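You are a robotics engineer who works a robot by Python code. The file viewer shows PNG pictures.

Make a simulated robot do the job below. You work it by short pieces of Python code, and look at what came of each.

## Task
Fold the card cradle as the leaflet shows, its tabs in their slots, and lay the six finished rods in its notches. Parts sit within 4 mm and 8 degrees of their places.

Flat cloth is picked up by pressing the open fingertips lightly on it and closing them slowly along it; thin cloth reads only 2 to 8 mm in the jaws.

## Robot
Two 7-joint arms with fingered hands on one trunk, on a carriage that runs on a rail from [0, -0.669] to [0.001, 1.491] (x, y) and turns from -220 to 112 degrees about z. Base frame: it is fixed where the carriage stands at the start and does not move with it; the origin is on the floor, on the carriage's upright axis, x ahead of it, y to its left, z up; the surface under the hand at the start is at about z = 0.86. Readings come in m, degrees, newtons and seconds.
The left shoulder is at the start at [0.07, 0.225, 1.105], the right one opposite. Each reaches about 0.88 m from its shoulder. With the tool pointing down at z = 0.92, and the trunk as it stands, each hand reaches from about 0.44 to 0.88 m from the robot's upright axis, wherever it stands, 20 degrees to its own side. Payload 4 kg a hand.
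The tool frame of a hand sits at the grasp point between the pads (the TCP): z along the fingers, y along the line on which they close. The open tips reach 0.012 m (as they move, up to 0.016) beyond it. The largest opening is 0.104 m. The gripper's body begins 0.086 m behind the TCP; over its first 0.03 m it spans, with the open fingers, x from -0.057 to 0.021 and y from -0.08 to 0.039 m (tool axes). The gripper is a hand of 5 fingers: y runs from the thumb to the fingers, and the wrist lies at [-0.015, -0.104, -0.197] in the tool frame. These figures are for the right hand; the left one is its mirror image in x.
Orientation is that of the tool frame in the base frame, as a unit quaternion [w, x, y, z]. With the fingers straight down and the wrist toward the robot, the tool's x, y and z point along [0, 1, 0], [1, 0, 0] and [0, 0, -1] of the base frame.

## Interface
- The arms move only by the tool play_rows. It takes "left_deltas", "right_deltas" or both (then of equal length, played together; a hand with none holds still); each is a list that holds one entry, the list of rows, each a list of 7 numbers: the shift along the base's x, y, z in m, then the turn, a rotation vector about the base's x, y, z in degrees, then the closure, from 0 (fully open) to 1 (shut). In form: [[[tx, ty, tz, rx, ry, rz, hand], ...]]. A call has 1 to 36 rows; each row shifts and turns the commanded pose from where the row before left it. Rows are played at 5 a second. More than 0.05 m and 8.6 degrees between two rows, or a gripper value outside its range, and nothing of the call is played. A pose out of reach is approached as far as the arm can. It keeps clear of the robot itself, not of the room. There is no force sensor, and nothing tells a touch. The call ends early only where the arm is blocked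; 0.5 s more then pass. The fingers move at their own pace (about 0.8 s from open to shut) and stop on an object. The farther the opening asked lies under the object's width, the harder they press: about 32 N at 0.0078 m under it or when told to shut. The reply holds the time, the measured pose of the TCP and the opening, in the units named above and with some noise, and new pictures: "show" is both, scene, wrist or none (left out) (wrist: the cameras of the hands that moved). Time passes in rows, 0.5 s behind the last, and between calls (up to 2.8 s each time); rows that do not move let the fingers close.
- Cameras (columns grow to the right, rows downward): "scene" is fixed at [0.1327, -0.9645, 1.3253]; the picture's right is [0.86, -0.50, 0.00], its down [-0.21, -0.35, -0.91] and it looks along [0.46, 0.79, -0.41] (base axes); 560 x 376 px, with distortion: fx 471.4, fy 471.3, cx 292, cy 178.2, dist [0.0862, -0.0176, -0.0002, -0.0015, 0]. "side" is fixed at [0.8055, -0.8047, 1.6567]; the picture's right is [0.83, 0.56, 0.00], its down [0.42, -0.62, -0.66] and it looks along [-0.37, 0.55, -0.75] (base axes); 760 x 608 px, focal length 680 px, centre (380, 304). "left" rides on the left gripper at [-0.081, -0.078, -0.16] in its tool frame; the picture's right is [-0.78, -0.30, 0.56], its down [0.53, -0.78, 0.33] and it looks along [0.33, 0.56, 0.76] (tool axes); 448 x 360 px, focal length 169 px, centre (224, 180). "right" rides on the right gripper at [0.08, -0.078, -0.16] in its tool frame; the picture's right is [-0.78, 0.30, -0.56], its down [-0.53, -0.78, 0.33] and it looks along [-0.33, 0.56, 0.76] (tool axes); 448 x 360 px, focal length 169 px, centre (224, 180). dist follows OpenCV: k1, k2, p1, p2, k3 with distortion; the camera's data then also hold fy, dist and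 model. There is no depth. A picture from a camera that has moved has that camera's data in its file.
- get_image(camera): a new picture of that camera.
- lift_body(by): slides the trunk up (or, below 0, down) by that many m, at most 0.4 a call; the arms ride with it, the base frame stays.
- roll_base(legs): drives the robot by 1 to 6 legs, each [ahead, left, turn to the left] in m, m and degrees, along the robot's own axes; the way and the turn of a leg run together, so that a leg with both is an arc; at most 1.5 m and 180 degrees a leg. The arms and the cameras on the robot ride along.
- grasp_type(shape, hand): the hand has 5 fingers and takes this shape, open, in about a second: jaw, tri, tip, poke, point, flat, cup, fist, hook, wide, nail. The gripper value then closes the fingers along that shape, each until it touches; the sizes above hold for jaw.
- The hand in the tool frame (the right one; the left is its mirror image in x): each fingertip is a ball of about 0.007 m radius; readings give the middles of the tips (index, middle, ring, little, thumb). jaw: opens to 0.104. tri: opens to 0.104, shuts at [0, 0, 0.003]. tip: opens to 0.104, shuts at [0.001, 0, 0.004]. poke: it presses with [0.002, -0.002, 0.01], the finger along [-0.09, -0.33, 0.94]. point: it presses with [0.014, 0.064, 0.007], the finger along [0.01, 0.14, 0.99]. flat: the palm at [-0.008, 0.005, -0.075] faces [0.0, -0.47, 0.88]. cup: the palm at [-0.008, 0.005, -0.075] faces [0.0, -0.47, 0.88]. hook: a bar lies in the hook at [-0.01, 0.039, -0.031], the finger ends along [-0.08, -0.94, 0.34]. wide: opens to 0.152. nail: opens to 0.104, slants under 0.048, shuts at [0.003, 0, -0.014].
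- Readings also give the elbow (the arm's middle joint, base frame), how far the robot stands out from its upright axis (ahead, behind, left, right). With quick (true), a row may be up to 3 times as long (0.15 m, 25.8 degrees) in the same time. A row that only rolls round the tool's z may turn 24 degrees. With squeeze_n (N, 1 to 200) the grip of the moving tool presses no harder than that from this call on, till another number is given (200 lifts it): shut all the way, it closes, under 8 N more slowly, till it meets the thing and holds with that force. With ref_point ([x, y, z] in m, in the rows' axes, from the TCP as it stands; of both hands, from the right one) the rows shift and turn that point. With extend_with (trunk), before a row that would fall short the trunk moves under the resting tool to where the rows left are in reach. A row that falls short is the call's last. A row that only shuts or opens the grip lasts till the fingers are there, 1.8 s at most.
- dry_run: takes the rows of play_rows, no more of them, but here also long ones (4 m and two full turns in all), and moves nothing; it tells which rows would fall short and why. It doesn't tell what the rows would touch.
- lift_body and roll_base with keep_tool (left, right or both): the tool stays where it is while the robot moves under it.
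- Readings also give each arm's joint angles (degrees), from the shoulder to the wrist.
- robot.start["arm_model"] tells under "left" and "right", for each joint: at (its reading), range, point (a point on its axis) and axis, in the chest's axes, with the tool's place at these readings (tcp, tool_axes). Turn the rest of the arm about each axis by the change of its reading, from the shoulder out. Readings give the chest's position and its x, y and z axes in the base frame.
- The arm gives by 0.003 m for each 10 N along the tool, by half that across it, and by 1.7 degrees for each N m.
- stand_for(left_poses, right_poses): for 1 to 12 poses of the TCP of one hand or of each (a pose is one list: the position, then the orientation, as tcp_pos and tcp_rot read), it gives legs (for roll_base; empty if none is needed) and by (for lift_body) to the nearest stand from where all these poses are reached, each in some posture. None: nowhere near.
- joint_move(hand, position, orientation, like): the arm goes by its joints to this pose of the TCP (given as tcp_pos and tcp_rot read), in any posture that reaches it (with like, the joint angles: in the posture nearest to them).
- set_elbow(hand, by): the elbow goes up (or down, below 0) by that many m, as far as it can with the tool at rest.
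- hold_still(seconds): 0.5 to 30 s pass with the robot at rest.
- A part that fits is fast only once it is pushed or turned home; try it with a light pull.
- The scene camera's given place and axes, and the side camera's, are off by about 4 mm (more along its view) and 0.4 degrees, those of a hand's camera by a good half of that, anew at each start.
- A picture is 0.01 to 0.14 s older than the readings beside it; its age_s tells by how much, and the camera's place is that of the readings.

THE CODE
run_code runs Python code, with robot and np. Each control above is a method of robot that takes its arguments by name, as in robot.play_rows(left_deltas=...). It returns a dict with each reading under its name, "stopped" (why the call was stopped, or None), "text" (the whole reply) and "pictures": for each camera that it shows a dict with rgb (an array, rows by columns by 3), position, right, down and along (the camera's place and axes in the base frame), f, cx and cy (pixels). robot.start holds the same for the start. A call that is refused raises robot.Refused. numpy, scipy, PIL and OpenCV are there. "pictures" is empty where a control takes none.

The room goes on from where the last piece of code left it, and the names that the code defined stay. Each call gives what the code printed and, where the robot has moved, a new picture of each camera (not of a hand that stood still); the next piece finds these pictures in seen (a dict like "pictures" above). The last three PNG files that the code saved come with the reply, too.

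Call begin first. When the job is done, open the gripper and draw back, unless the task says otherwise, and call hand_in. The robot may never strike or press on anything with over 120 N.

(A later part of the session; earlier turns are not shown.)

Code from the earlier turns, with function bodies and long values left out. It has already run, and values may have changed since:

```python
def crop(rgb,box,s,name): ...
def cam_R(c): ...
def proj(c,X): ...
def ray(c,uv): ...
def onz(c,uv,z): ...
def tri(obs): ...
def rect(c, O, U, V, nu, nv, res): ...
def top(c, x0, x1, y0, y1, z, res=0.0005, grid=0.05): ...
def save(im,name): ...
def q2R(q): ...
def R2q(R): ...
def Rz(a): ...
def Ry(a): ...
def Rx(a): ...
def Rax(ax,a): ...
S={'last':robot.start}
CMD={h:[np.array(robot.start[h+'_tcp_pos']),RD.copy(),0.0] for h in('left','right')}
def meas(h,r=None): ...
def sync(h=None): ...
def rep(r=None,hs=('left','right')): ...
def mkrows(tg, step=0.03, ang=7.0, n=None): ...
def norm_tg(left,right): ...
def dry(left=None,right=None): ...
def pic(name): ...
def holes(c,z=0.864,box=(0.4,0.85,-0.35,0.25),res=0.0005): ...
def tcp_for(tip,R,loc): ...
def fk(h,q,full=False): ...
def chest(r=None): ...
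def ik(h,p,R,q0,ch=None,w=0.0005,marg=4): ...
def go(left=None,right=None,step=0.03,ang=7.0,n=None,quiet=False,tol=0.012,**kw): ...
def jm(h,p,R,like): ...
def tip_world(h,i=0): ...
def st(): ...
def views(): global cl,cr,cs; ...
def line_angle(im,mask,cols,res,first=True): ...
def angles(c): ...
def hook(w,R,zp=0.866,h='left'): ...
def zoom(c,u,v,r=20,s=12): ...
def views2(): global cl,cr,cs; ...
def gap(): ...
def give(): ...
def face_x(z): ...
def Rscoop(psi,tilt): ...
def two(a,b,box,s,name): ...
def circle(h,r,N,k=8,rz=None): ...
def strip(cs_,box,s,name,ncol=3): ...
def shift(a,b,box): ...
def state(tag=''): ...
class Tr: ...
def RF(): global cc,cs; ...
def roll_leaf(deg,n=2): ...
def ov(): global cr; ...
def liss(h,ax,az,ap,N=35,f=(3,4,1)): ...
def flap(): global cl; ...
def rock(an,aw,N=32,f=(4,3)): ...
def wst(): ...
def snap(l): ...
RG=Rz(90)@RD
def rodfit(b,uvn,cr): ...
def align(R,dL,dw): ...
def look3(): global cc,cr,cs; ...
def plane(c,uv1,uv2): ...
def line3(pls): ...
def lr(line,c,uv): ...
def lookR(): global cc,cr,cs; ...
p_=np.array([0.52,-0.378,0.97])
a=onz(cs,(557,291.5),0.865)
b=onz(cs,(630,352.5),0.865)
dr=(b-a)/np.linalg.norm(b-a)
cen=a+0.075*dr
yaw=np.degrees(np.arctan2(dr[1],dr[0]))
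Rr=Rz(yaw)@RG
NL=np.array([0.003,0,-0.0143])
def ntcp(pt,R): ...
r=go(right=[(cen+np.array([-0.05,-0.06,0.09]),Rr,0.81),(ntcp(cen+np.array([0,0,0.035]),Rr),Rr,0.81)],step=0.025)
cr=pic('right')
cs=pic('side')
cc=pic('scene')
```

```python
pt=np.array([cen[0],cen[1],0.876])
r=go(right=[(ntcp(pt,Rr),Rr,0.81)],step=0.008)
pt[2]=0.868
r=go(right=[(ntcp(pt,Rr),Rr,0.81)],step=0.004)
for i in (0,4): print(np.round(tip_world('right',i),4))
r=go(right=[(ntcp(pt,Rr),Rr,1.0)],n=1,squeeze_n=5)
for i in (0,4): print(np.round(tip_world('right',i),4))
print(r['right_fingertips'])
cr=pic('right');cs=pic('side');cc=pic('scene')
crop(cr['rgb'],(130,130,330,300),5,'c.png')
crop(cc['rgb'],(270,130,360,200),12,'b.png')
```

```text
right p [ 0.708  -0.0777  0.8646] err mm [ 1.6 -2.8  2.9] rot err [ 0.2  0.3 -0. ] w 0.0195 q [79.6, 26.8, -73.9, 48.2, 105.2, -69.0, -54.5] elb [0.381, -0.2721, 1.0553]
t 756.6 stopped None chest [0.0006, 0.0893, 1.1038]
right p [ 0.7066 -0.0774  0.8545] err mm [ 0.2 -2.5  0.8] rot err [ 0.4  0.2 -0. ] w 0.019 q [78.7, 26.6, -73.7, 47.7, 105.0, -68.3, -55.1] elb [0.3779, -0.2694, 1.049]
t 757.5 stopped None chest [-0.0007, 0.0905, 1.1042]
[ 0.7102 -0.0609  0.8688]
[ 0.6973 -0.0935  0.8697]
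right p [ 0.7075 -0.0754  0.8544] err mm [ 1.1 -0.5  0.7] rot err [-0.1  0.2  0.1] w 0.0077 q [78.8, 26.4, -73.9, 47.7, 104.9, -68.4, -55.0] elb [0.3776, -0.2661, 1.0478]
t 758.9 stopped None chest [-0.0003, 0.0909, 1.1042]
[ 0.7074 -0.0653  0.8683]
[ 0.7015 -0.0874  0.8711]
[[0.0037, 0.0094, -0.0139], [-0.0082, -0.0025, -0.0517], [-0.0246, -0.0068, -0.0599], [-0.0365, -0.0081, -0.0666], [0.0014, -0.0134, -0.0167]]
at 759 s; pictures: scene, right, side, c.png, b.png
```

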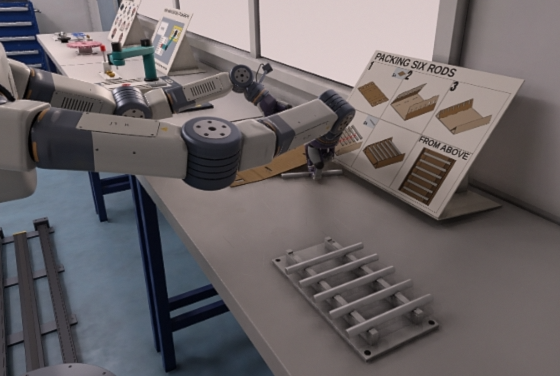

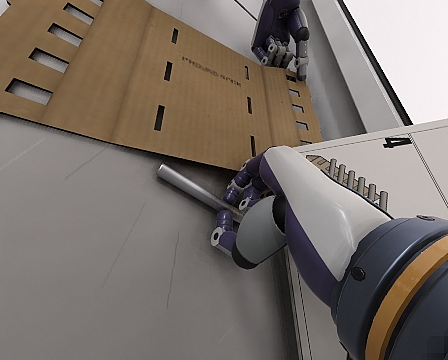

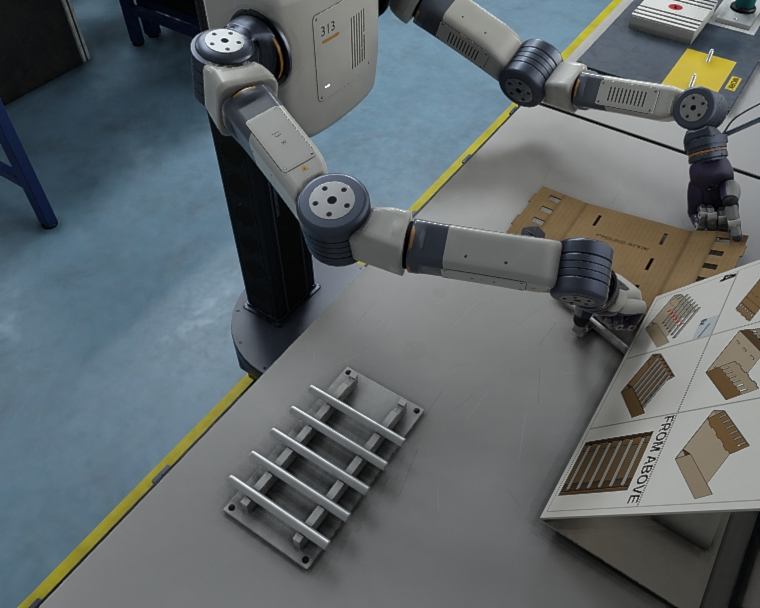

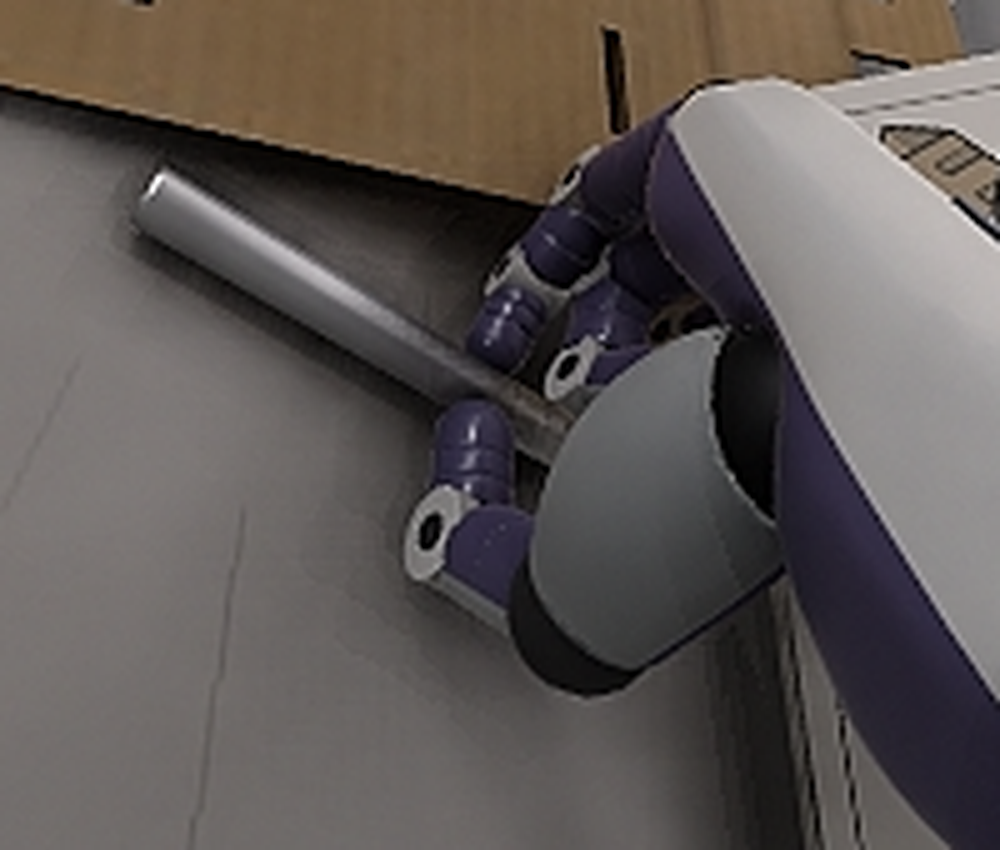

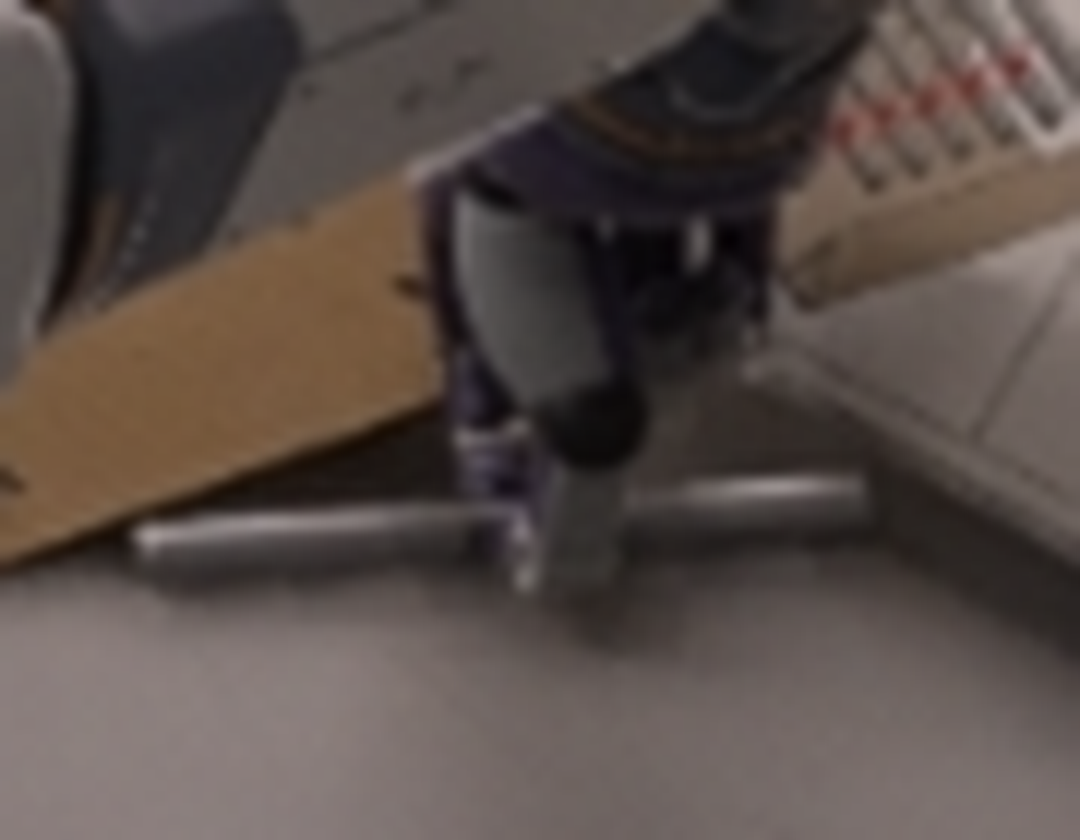

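```python
pt[2]=0.872
r=go(right=[(ntcp(pt,Rr),Rr,1.0)],step=0.004,quiet=True); print(r['right_gripper_width'])
pt2=pt+np.array([-0.02,-0.015,0.001])
r=go(right=[(ntcp(pt2,Rr),Rr,1.0)],step=0.008,quiet=True); print(r['right_gripper_width'])
pt2[2]=0.88
r=go(right=[(ntcp(pt2,Rr),Rr,1.0)],step=0.008); print(r['right_fingertips'])
cr=pic('right');cs=pic('side');cc=pic('scene')
crop(cr['rgb'],(130,130,330,300),5,'c.png')
crop(cc['rgb'],(260,130,350,200),12,'b.png')
```

```text
0.0054
0.0067
right p [ 0.687  -0.0895  0.8627] err mm [ 0.6  0.4 -3. ] rot err [-0.3  0.4  0.2] w 0.0055 q [78.3, 32.0, -73.4, 56.7, 104.0, -68.6, -51.1] elb [0.3621, -0.3014, 1.0477]
t 761.8 stopped None chest [0.0003, 0.09, 1.1043]
[[0.0039, 0.0083, -0.0131], [-0.0087, -0.0029, -0.0566], [-0.0246, -0.0053, -0.0629], [-0.0372, -0.0057, -0.0687], [0.003, -0.0131, -0.0148]]
at 762 s; pictures: scene, right, side, c.png, b.png
```

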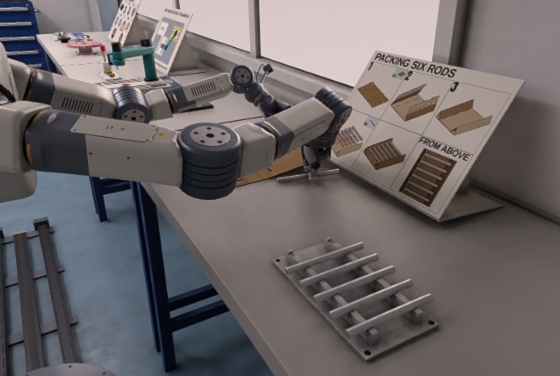

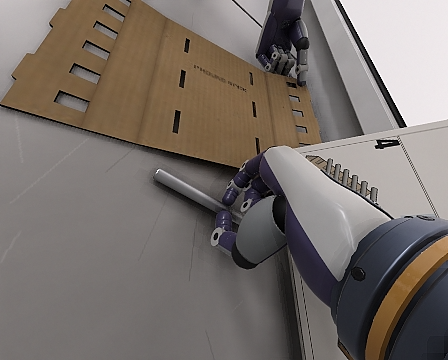

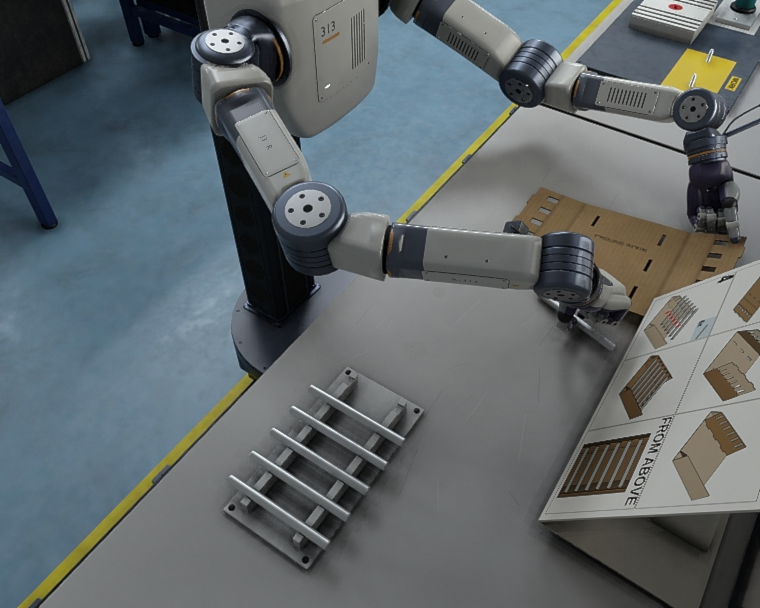

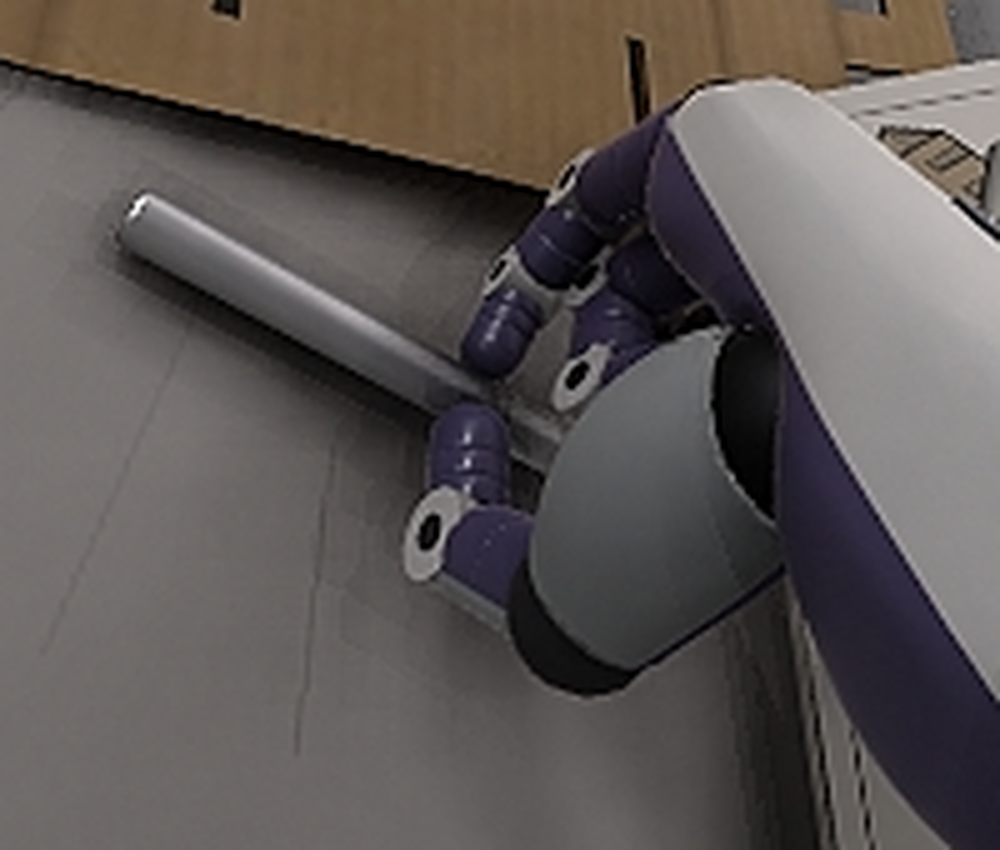

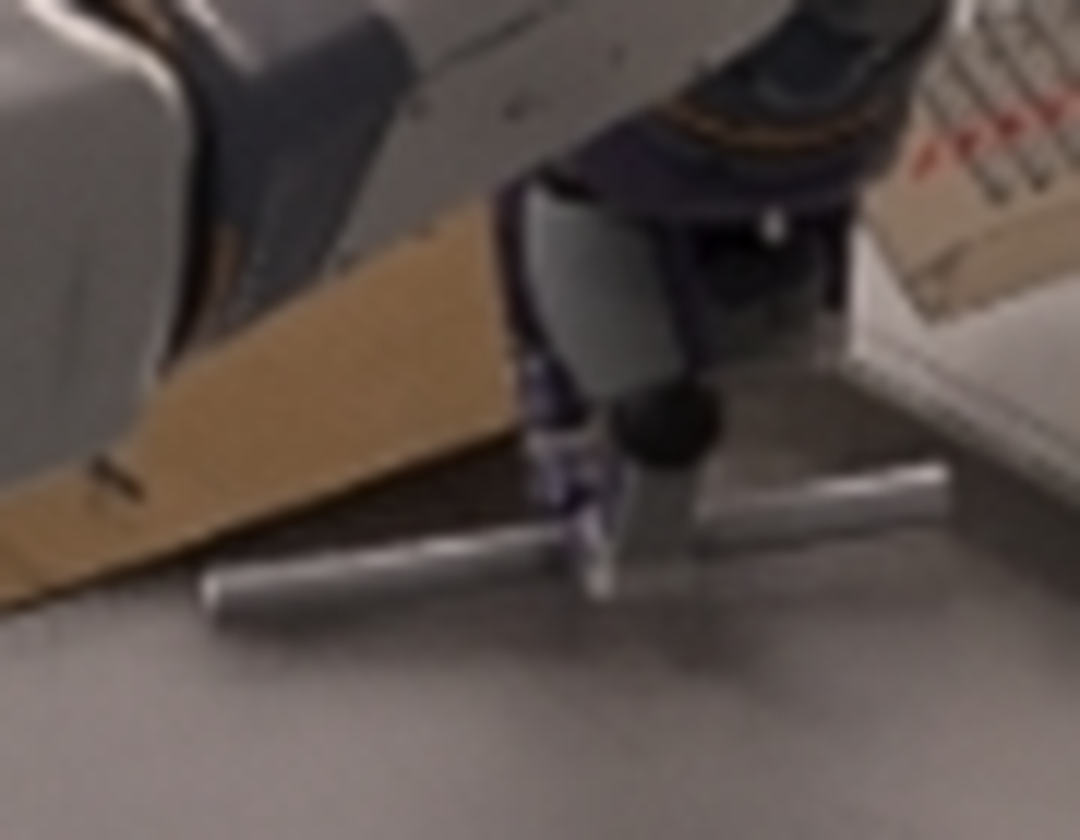

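```python
n_,rt=tri([(cc,(277.3,179.6)),(cr,(156.6,173.6))]);print(np.round(n_,4),np.round(rt,2))
f_,rt=tri([(cc,(339,171)),(cs,(612,347.5))]);print(np.round(f_,4),np.round(rt,2),np.linalg.norm(n_-f_))
print('mid',np.round((n_+f_)/2,4),'tips',np.round(tip_world('right',0),4),np.round(tip_world('right',4),4))
pt2[2]=0.8705
r=go(right=[(ntcp(pt2,Rr),Rr,1.0)],step=0.004); print(r['right_fingertips'])
r=go(right=[(ntcp(pt2,Rr),Rr,0.84)],n=1); print(r['right_fingertips'])
for z in (0.868,0.866,0.864):
    pt2[2]=z
    r=go(right=[(ntcp(pt2,Rr),Rr,0.84)],step=0.004); print(z,np.round(tip_world('right',0),4),np.round(tip_world('right',4),4))
cr=pic('right');cs=pic('side');cc=pic('scene')
crop(cr['rgb'],(130,130,330,300),5,'c.png')
crop(cc['rgb'],(260,130,350,200),12,'b.png')
crop(cs['rgb'],(520,270,640,370),9,'a.png')
```

```text
[ 0.613  -0.0652  0.864 ] [[-0.6 -0. ]
 [ 1.2  1.1]]
[ 0.7494 -0.1225  0.8802] [[-0.9 -0.9]
 [ 0.1  2.1]] 0.14885194010033292
mid [ 0.6812 -0.0938  0.8721] tips [ 0.6863 -0.0803  0.8758] [ 0.6797 -0.1006  0.8776]
right p [ 0.6874 -0.0905  0.8575] err mm [ 1.  -0.6  1.3] rot err [-0.2  0.4  0.1] w 0.0053 q [77.5, 31.8, -73.3, 56.2, 103.8, -68.0, -51.6] elb [0.3626, -0.2989, 1.0443]
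t 762.8 stopped None chest [0.0, 0.09, 1.1044]
[[0.0036, 0.0089, -0.0125], [-0.0087, -0.0029, -0.0566], [-0.0246, -0.0053, -0.0629], [-0.0372, -0.0057, -0.0687], [0.0023, -0.0126, -0.015]]
right p [ 0.6857 -0.0896  0.8551] err mm [-0.7  0.3 -1.1] rot err [-0.3  0.5  0.1] w 0.0163 q [77.4, 31.8, -73.3, 56.3, 103.8, -68.0, -51.6] elb [0.3617, -0.3007, 1.0462]
t 764.2 stopped None chest [0.0002, 0.0901, 1.1043]
[[0.0033, 0.016, -0.0137], [-0.0091, -0.0035, -0.0485], [-0.0251, -0.0061, -0.0592], [-0.0367, -0.0072, -0.0638], [0.002, -0.0167, -0.0148]]
right p [ 0.6865 -0.0906  0.8545] err mm [ 0.1 -0.7  0.8] rot err [-0.2  0.4 -0. ] w 0.0169 q [77.3, 31.7, -73.3, 56.2, 103.8, -67.8, -51.8] elb [0.3622, -0.2969, 1.0446]
t 764.6 stopped None chest [0.0001, 0.0901, 1.1044]
0.868 [ 0.6892 -0.0744  0.8682] [ 0.6788 -0.1055  0.8694]
right p [ 0.6871 -0.0888  0.8534] err mm [0.7 1.1 1.7] rot err [ 0.1  0.3 -0. ] w 0.0168 q [77.1, 31.7, -73.2, 56.0, 103.8, -67.7, -51.9] elb [0.3636, -0.2964, 1.0465]
t 765.2 stopped None chest [-0.0002, 0.0902, 1.1044]
0.866 [ 0.6896 -0.0734  0.8676] [ 0.6794 -0.1037  0.8682]
right p [ 0.6871 -0.089   0.8532] err mm [0.7 0.9 3.5] rot err [ 0.2  0.2 -0. ] w 0.0172 q [77.0, 31.7, -73.1, 56.1, 103.8, -67.6, -52.0] elb [0.3641, -0.2983, 1.0455]
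t 765.7 stopped None chest [-0.0005, 0.0902, 1.1044]
0.864 [ 0.6901 -0.0727  0.8666] [ 0.6794 -0.104   0.868 ]
at 766 s; pictures: scene, right, side, c.png, b.png, a.png
```

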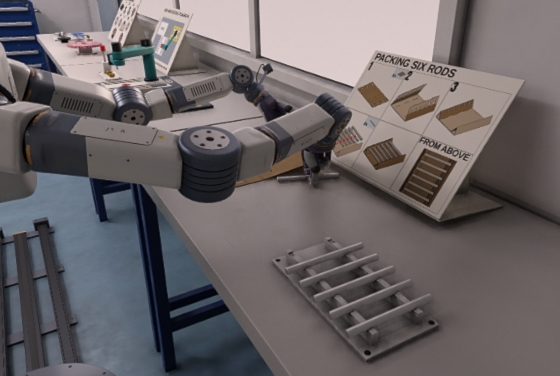

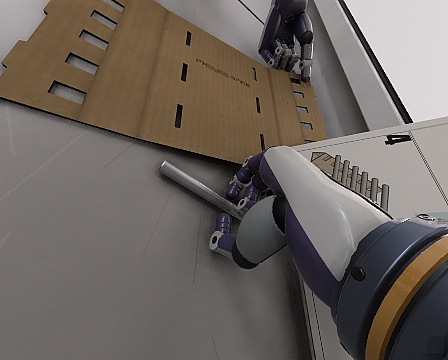

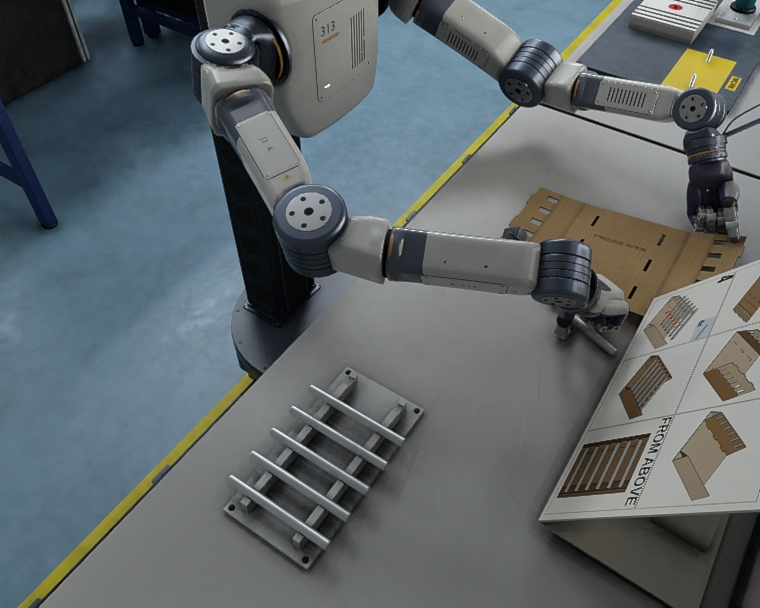

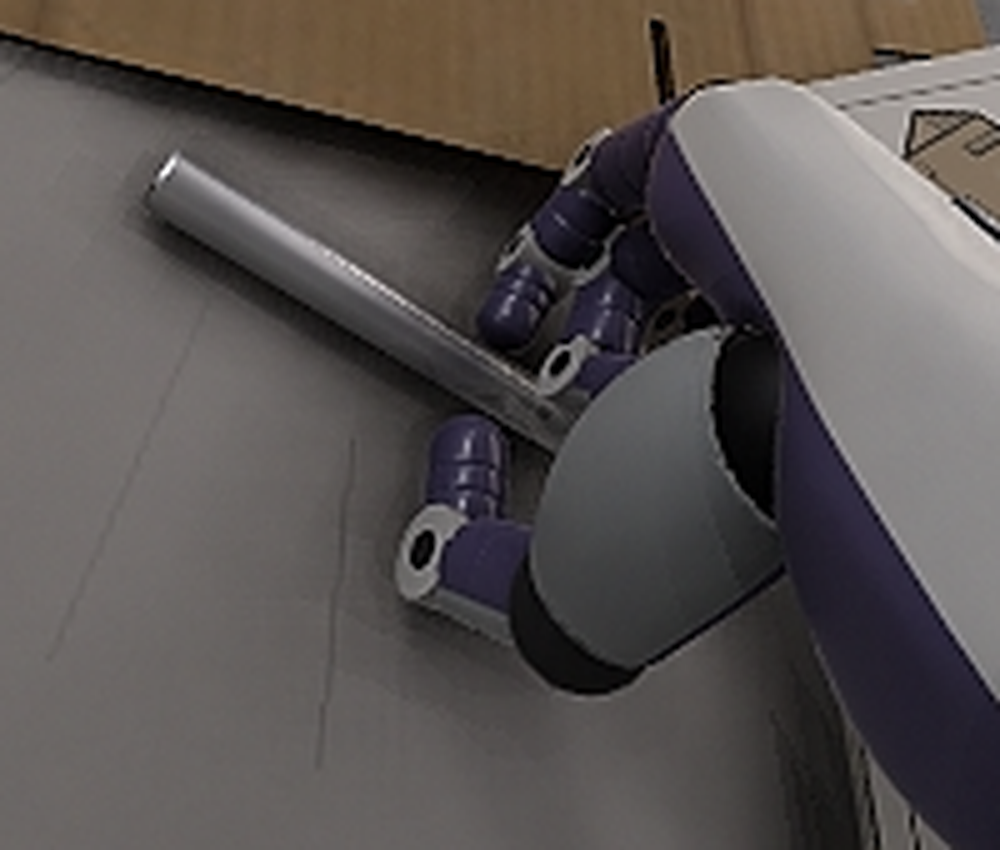

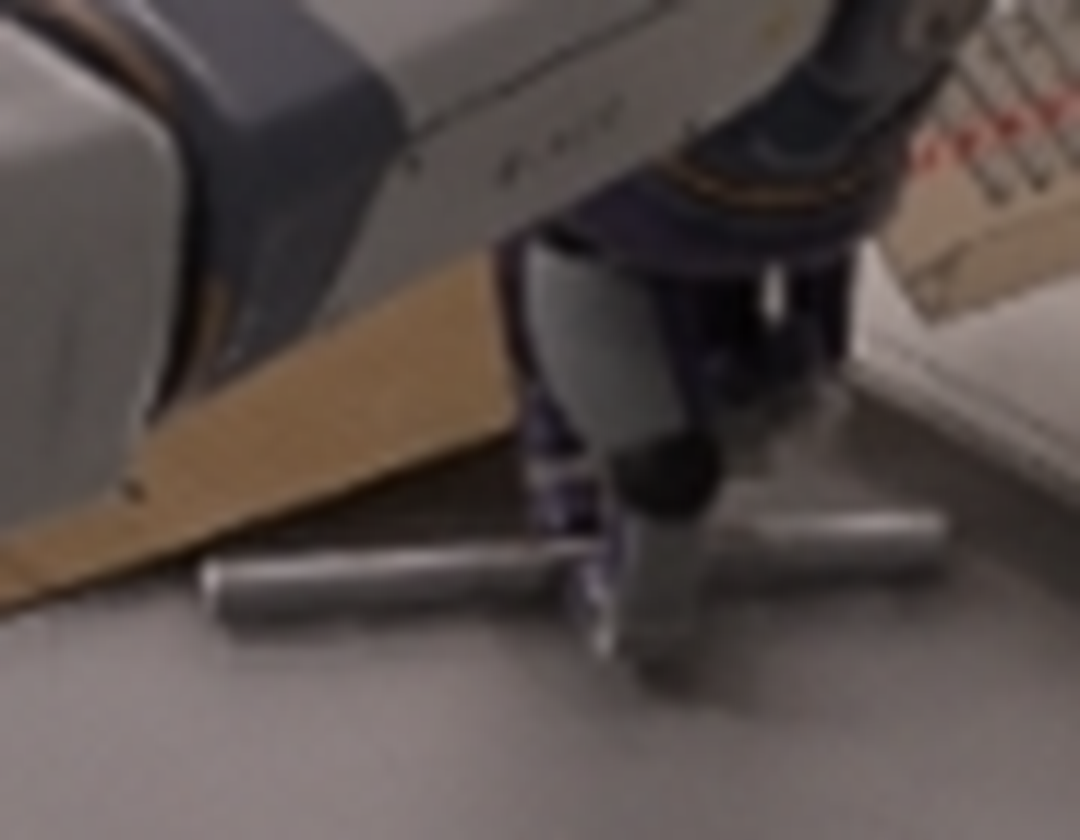

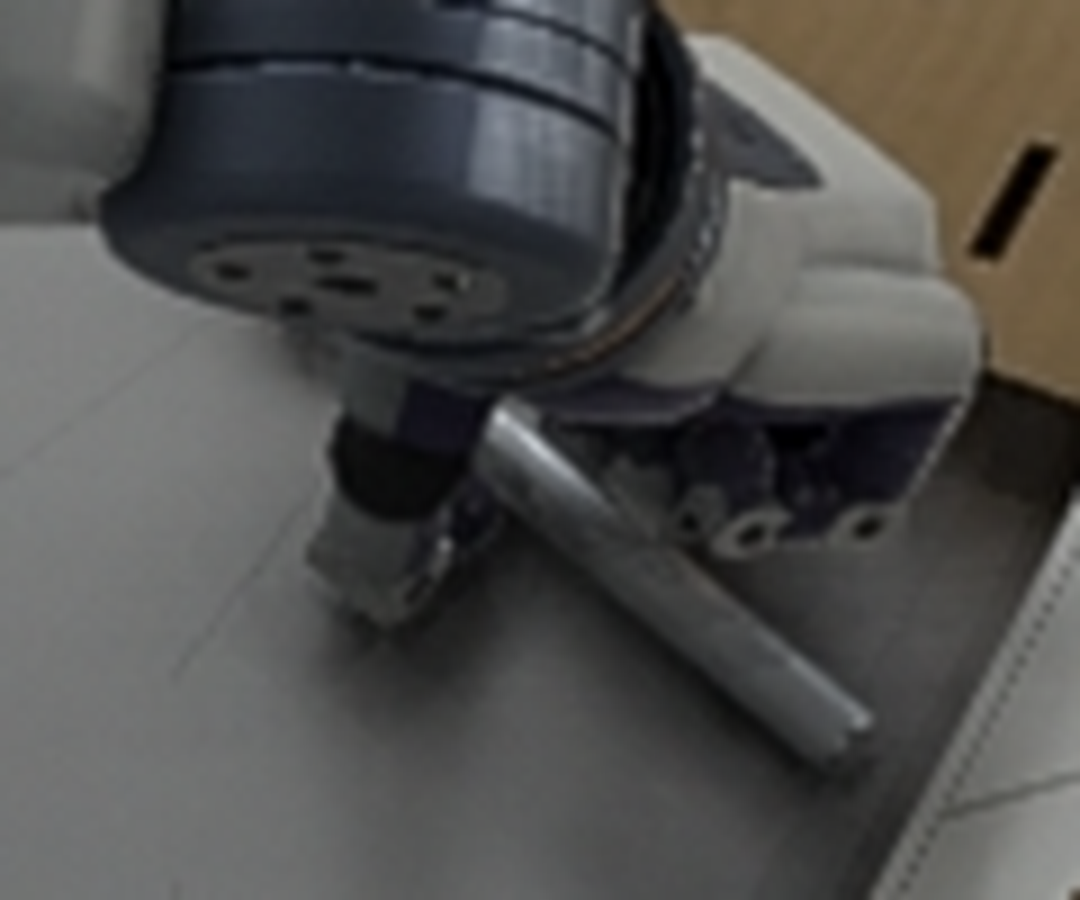

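```python
print('idx',np.round(proj(cr,tip_world('right',0)),1),(231.4,193.4),'th',np.round(proj(cr,tip_world('right',4)),1),(224,219.6))
n_=onz(cr,(162.6,166),0.865); m_=onz(cr,(230,206),0.865); print(np.round(n_,4),np.round(m_,4))
n2=onz(cc,(260+208/12,130+590/12),0.865); f2=onz(cc,(260+945/12,130+537/12),0.865); f3=onz(cs,(520+850/9,270+748/9),0.865)
print(np.round(n2,4),np.round(f2,4),np.linalg.norm(n2-f2),np.round(f3,4),np.linalg.norm(n_-f3))
mid=(tip_world('right',0)+tip_world('right',4))/2; dr=(m_-n_)/np.linalg.norm(m_-n_); print(np.round(mid,4),'along from near end',(mid-n_)@dr,'from far end',(f3-mid)@dr,np.degrees(np.arctan2(dr[1],dr[0])))
```

```text
idx [230.8 193.2] (231.4, 193.4) th [223.3 220.2] (224, 219.6)
[ 0.6137 -0.0606  0.865 ] [ 0.69  -0.087  0.865]
[ 0.6144 -0.0659  0.865 ] [ 0.7554 -0.1177  0.865 ] 0.1502334678158924 [ 0.7536 -0.1135  0.865 ] 0.14956123004616936
[ 0.6847 -0.0883  0.8673] along from near end 0.0762210550846047 from far end 0.07328149382262732 -19.100429585953147
at 766 s; pictures: none, as the robot has not moved
```

```python
pt3=pt2-0.0015*dr; pt3[2]=0.869
r=go(right=[(ntcp(pt3,Rr),Rr,0.84)],step=0.005,quiet=True)
pt3[2]=0.865
r=go(right=[(ntcp(pt3,Rr),Rr,0.84)],step=0.005,quiet=True)
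r=go(right=[(ntcp(pt3,Rr),Rr,1.0)],n=1,squeeze_n=5); print(r['right_fingertips'],np.round(tip_world('right',0),4),np.round(tip_world('right',4),4))
pt3[2]=0.882
r=go(right=[(ntcp(pt3,Rr),Rr,1.0)],step=0.008); print(r['right_fingertips'])
cr=pic('right');cs=pic('side');cc=pic('scene')
crop(cr['rgb'],(130,130,330,300),5,'c.png')
crop(cc['rgb'],(260,130,350,200),12,'b.png')
```

```text
right p [ 0.6858 -0.0879  0.8527] err mm [0.9 1.5 2. ] rot err [ 0.3  0.3 -0.1] w 0.0108 q [76.9, 32.0, -72.9, 56.8, 103.6, -67.6, -51.6] elb [0.3614, -0.2997, 1.0431]
t 767.9 stopped None chest [-0.0004, 0.0905, 1.1043]
[[0.0026, 0.0128, -0.0138], [-0.0088, -0.0042, -0.0474], [-0.0247, -0.007, -0.0565], [-0.0364, -0.0082, -0.0623], [0.0017, -0.0135, -0.0151]] [ 0.688  -0.0751  0.8666] [ 0.6795 -0.1     0.8678]
right p [ 0.6871 -0.0899  0.8663] err mm [ 2.2 -0.5 -1.4] rot err [-0.3  0.4  0.2] w 0.0066 q [79.3, 32.5, -74.9, 57.4, 105.1, -68.2, -50.6] elb [0.361, -0.3031, 1.0519]
t 768.9 stopped None chest [-0.0007, 0.0902, 1.1014]
[[0.0038, 0.0099, -0.0124], [-0.0086, -0.0026, -0.0563], [-0.0255, -0.0061, -0.0625], [-0.0375, -0.0058, -0.0691], [0.003, -0.0123, -0.0153]]
at 769 s; pictures: scene, right, side, c.png, b.png
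```

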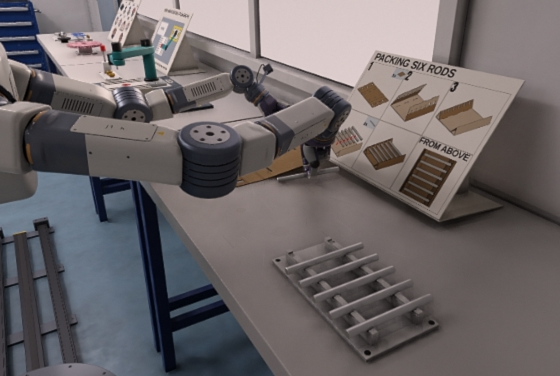

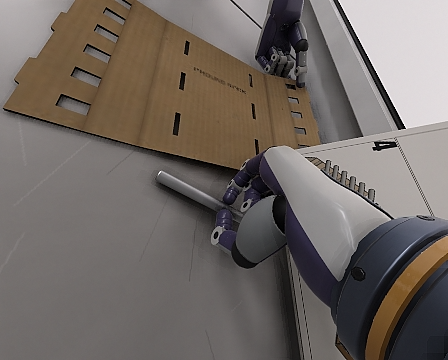

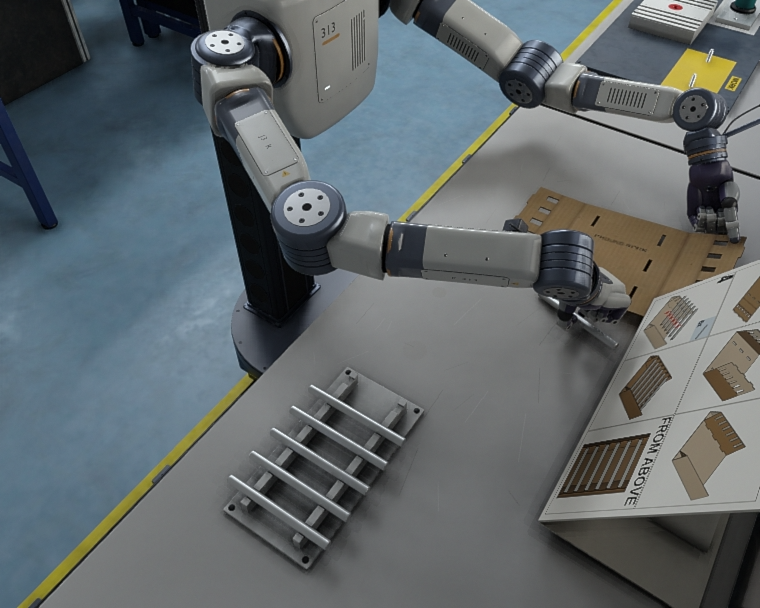

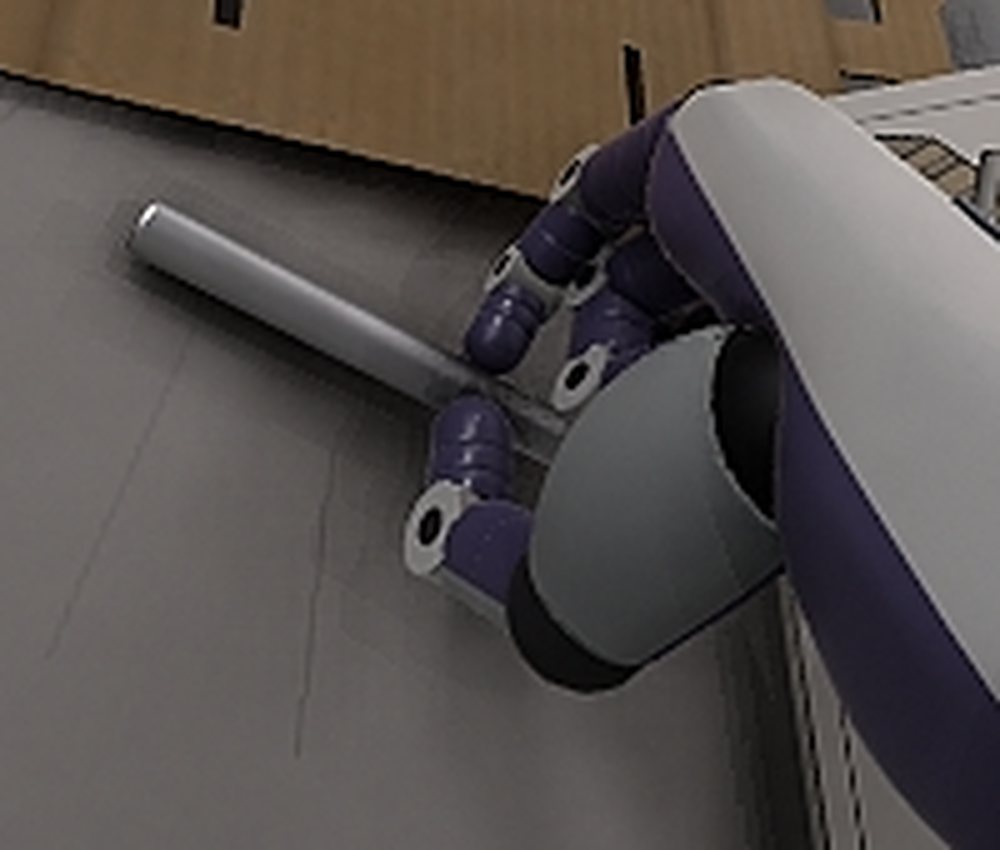

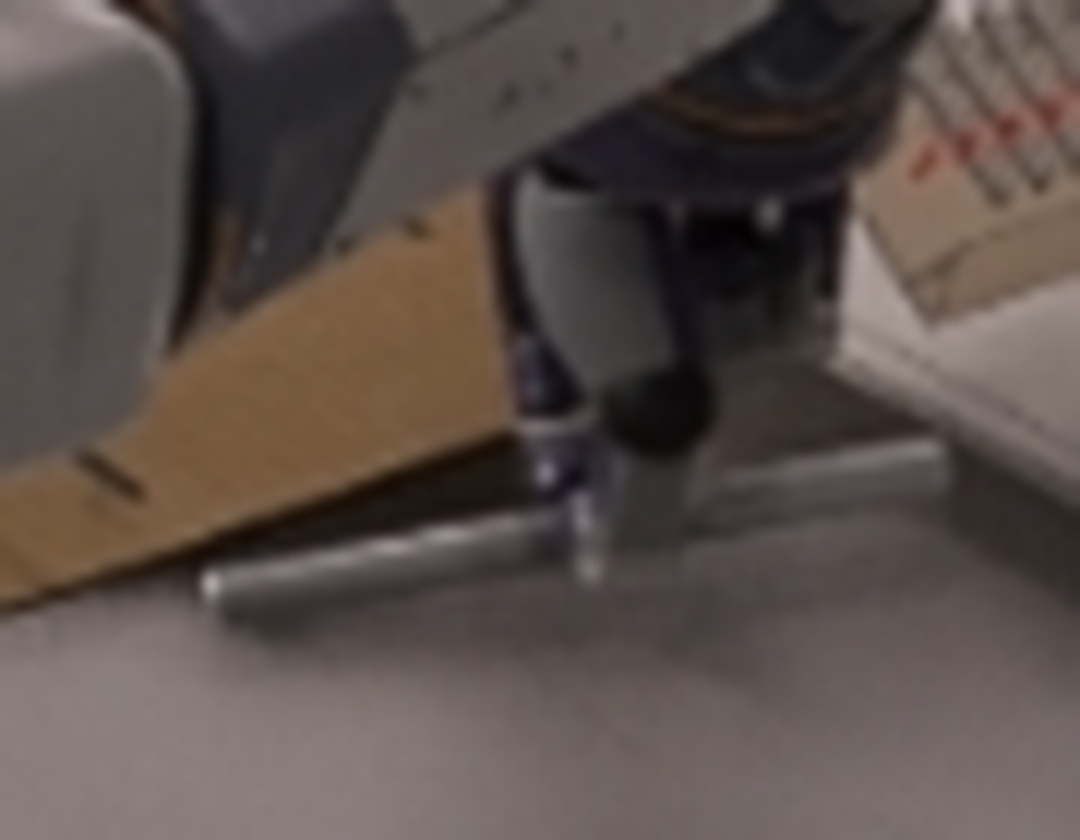

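```python
pt3[2]=0.868
r=go(right=[(ntcp(pt3,Rr),Rr,1.0)],step=0.005,quiet=True)
r=go(right=[(ntcp(pt3,Rr),Rr,0.84)],n=1,quiet=True); print(r['right_fingertips'])
pt4=pt3+np.array([0,0,0.03]); pt5=pt3+np.array([-0.03,-0.02,0.085])
r=go(right=[(ntcp(pt4,Rr),Rr,0.84),(ntcp(pt5,Rr),Rr,0.84)],step=0.012,quiet=True)
r=robot.grasp_type(shape='tri',hand='right'); S['last']=r; CMD['right'][2]=0.0
for g in (0.8,0.9,1.0,0.8):
    r=go(right=[(ntcp(pt5,Rr),Rr,g)],n=1,quiet=True,squeeze_n=5); print(g,r['right_gripper_width'],r['right_fingertips'])
cr=pic('right');cs=pic('side');cc=pic('scene')
crop(cr['rgb'],(130,130,330,300),5,'c.png')
crop(cc['rgb'],(260,130,350,200),12,'b.png')
crop(cs['rgb'],(520,270,640,370),9,'a.png')
```

```text
[[0.0035, 0.0142, -0.0137], [-0.0089, -0.0035, -0.0566], [-0.0255, -0.0061, -0.0625], [-0.0375, -0.0058, -0.0691], [0.0019, -0.0158, -0.0146]]
0.8 0.0211 [[0.0089, 0.0167, 0.0047], [-0.0091, 0.0162, 0.0034], [-0.0254, -0.0071, -0.0584], [-0.0359, -0.007, -0.0643], [0.0003, -0.0147, 0.0012]]
0.9 0.0098 [[0.0093, 0.0121, 0.0041], [-0.0087, 0.0121, 0.0042], [-0.0245, -0.0073, -0.0558], [-0.0361, -0.0083, -0.063], [-0.0001, -0.0127, 0.0033]]
1.0 0.0001 [[0.009, 0.0034, 0.0046], [-0.0093, 0.0032, 0.0042], [-0.0249, -0.0071, -0.0571], [-0.0362, -0.0082, -0.0642], [-0.0002, -0.0054, 0.0025]]
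0.8 0.0196 [[0.0088, 0.0172, 0.0042], [-0.0083, 0.0171, 0.0038], [-0.0254, -0.0068, -0.0562], [-0.0364, -0.0083, -0.0624], [0.0005, -0.0192, 0.003]]
at 779 s; pictures: scene, right, side, c.png, b.png, a.png
```

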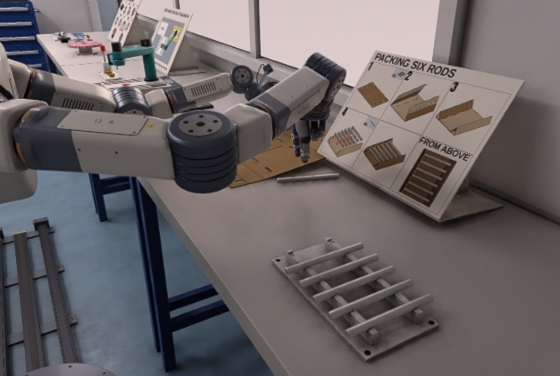

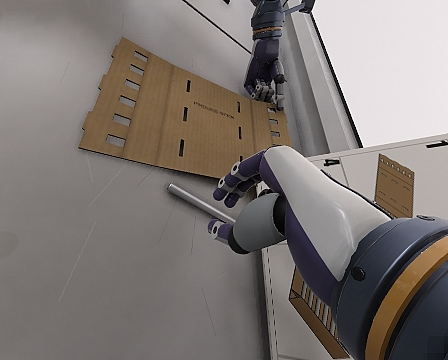

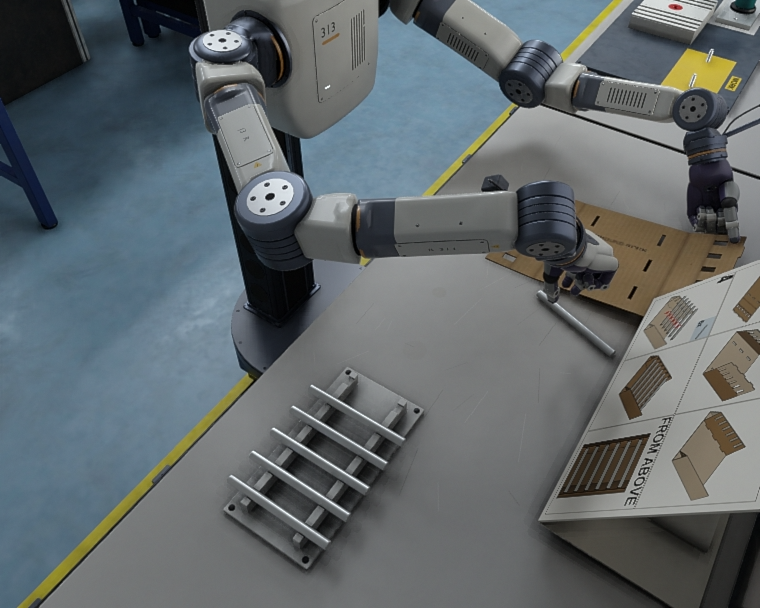

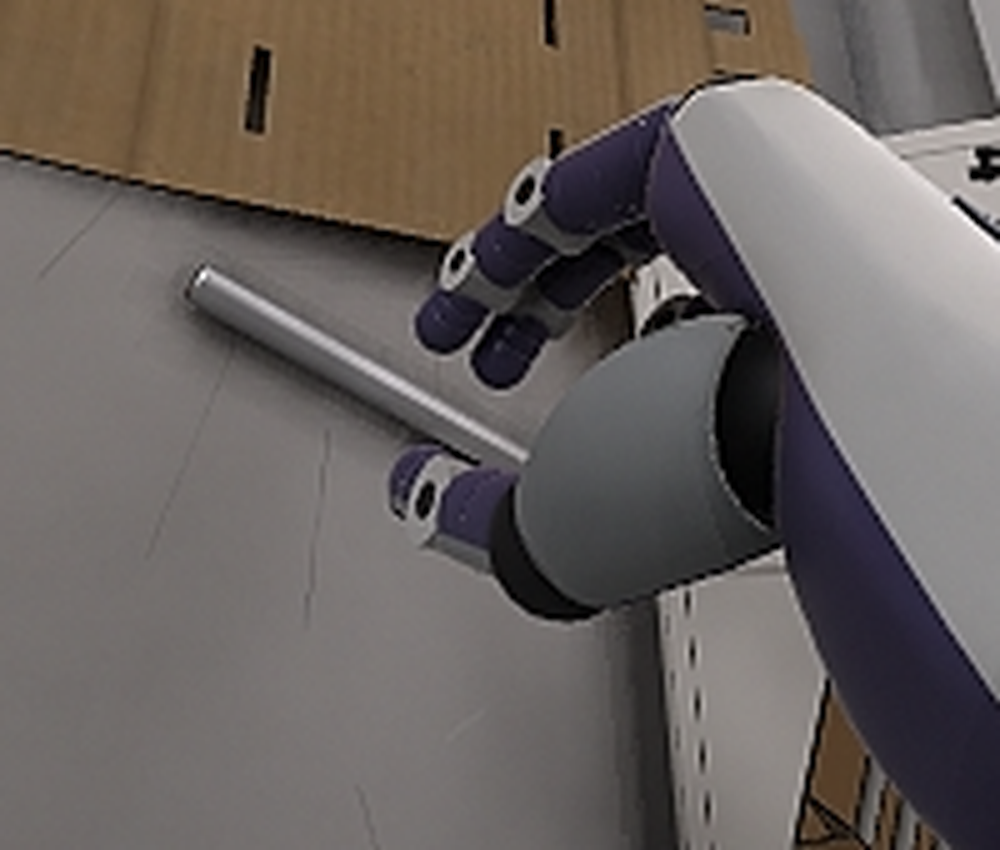

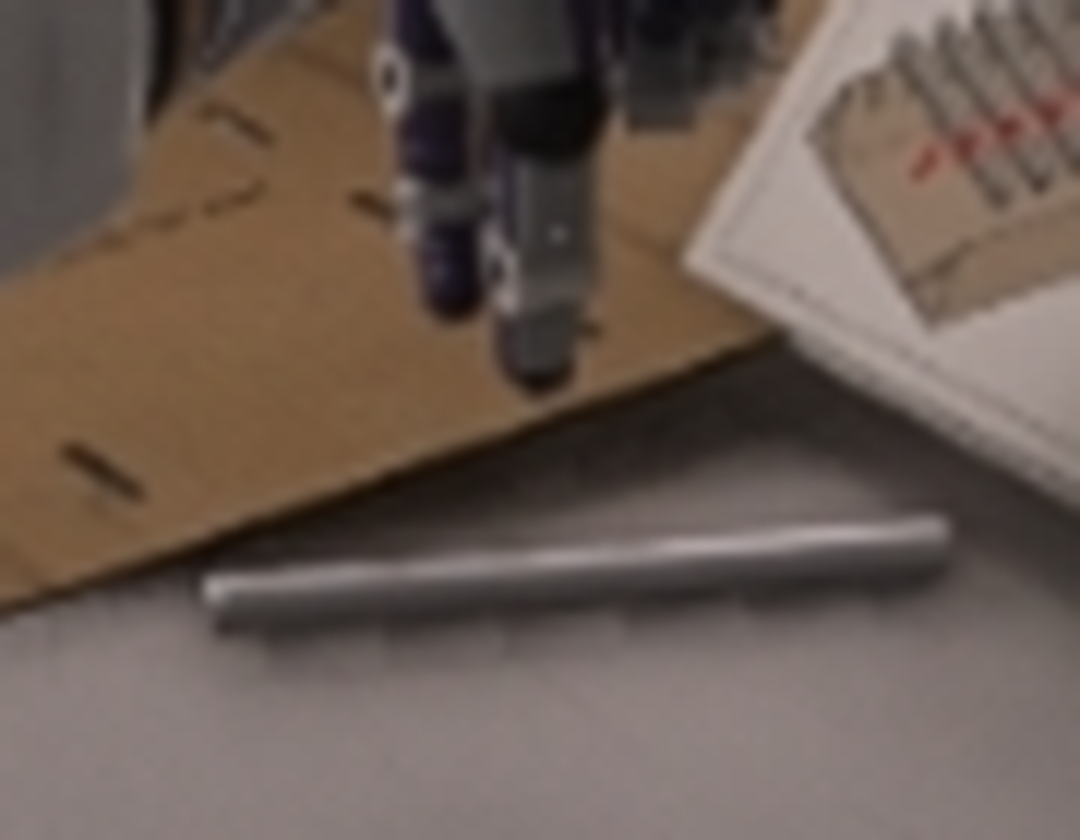

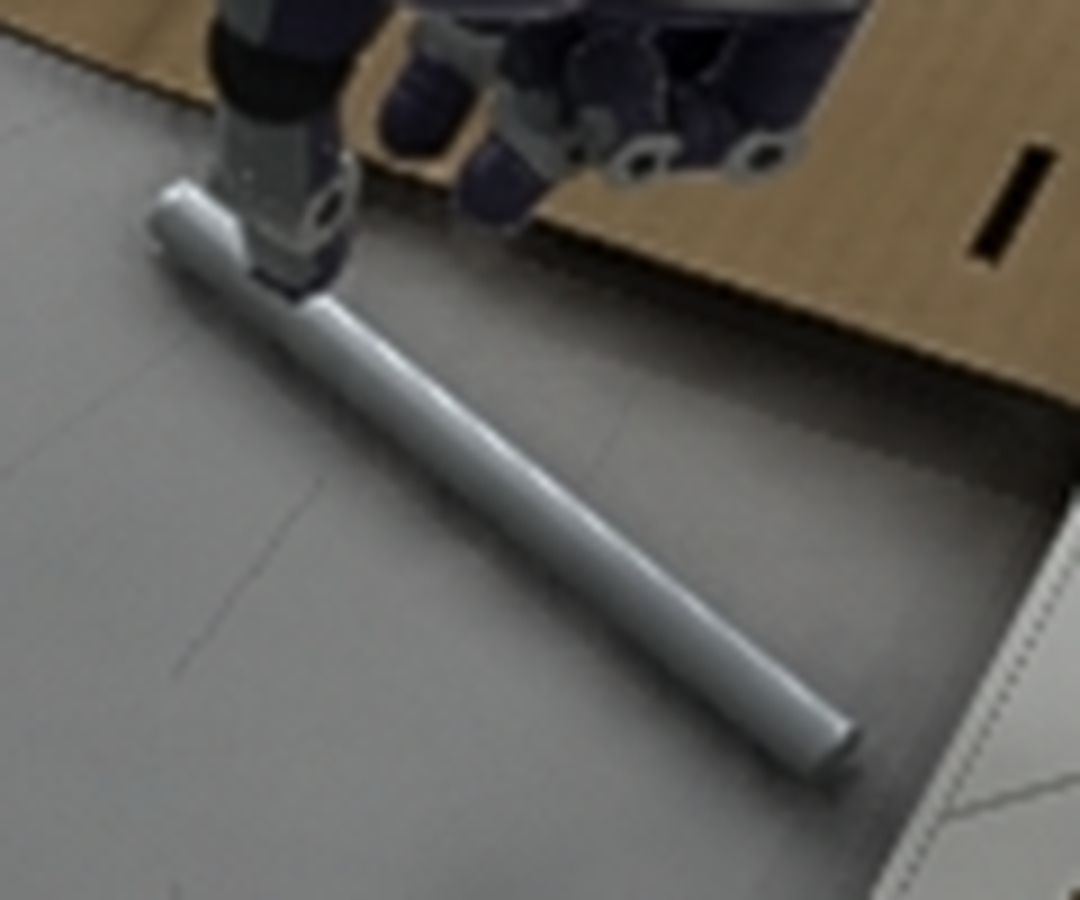

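```python
n1=onz(cs,(520+168/9,270+208/9),0.865); f1=onz(cs,(520+835/9,270+752/9),0.865); n2=onz(cr,(130+198/5,130+285/5),0.865)
print(np.round(n1,4),np.round(f1,4),np.round(n2,4),np.linalg.norm(n1-f1))
dr=(f1-n1)/np.linalg.norm(f1-n1); yaw=np.degrees(np.arctan2(dr[1],dr[0])); cen=(n1+n2)/2+0.0745*dr; print(cen,yaw)
Rr=Rz(yaw)@RG
TL=np.array([0,-0.001,0.0037])
def ttcp(pt,R): return np.array(pt)-R@TL
q=cen.copy(); q[2]=0.885
r=go(right=[(ttcp(q+np.array([0,0,0.015]),Rr),Rr,0.8),(ttcp(q,Rr),Rr,0.8)],step=0.015,quiet=True)
q[2]=0.8655
r=go(right=[(ttcp(q,Rr),Rr,0.8)],step=0.005); print([np.round(tip_world('right',i),4) for i in (0,1,4)])
r=go(right=[(ttcp(q,Rr),Rr,1.0)],n=1,squeeze_n=6); print(r['right_fingertips'],[np.round(tip_world('right',i),4) for i in (0,1,4)])
q[2]=0.88
r=go(right=[(ttcp(q,Rr),Rr,1.0)],step=0.008); print(r['right_fingertips'])
cr=pic('right');cs=pic('side');cc=pic('scene')
crop(cr['rgb'],(130,130,330,300),5,'c.png')
crop(cc['rgb'],(260,130,350,200),12,'b.png')
```

```text
[ 0.6108 -0.0666  0.865 ] [ 0.7519 -0.1156  0.865 ] [ 0.6132 -0.0659  0.865 ] 0.1493032028625355
[ 0.68237246 -0.09072642  0.865     ] -19.16303779702072
right p [ 0.683  -0.0897  0.8729] err mm [0.3 0.1 3.7] rot err [-0.2  0.   0. ] w 0.0202 q [78.8, 32.3, -73.0, 57.4, 104.2, -69.7, -51.7] elb [0.3599, -0.3003, 1.0497]
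t 781.4 stopped None chest [-0.0012, 0.0903, 1.1023]
[array([ 0.6803, -0.0706,  0.8686]), array([ 0.6967, -0.0765,  0.8683]), array([ 0.6762, -0.1077,  0.87  ])]
right p [ 0.6842 -0.0905  0.8717] err mm [ 1.5 -0.7  2.5] rot err [-0.5  0.1 -0.1] w 0.0027 q [79.0, 32.3, -73.0, 57.4, 104.1, -69.9, -51.6] elb [0.3622, -0.302, 1.0543]
t 782.2 stopped None chest [-0.0012, 0.0903, 1.1022]
[[0.009, 0.0094, 0.0046], [-0.0081, 0.0096, 0.0055], [-0.0254, -0.0068, -0.0562], [-0.0364, -0.0083, -0.0624], [0.0003, -0.0149, 0.0043]] [array([ 0.6788, -0.0787,  0.867 ]), array([ 0.695 , -0.0841,  0.8661]), array([ 0.679 , -0.1045,  0.8675])]
right p [ 0.6828 -0.09    0.8818] err mm [ 0.1 -0.2 -1.9] rot err [-0.4  0.2 -0.1] w 0.0035 q [80.3, 32.7, -74.1, 57.9, 105.2, -70.2, -51.1] elb [0.3627, -0.3031, 1.0581]
t 783.1 stopped None chest [0.0006, 0.0902, 1.1052]
[[0.007, 0.0051, 0.0026], [-0.009, 0.0052, 0.0032], [-0.0252, -0.0071, -0.0625], [-0.0361, -0.0071, -0.0673], [0.0, -0.0049, 0.0003]]
at 783 s; pictures: scene, right, side, c.png, b.png
```

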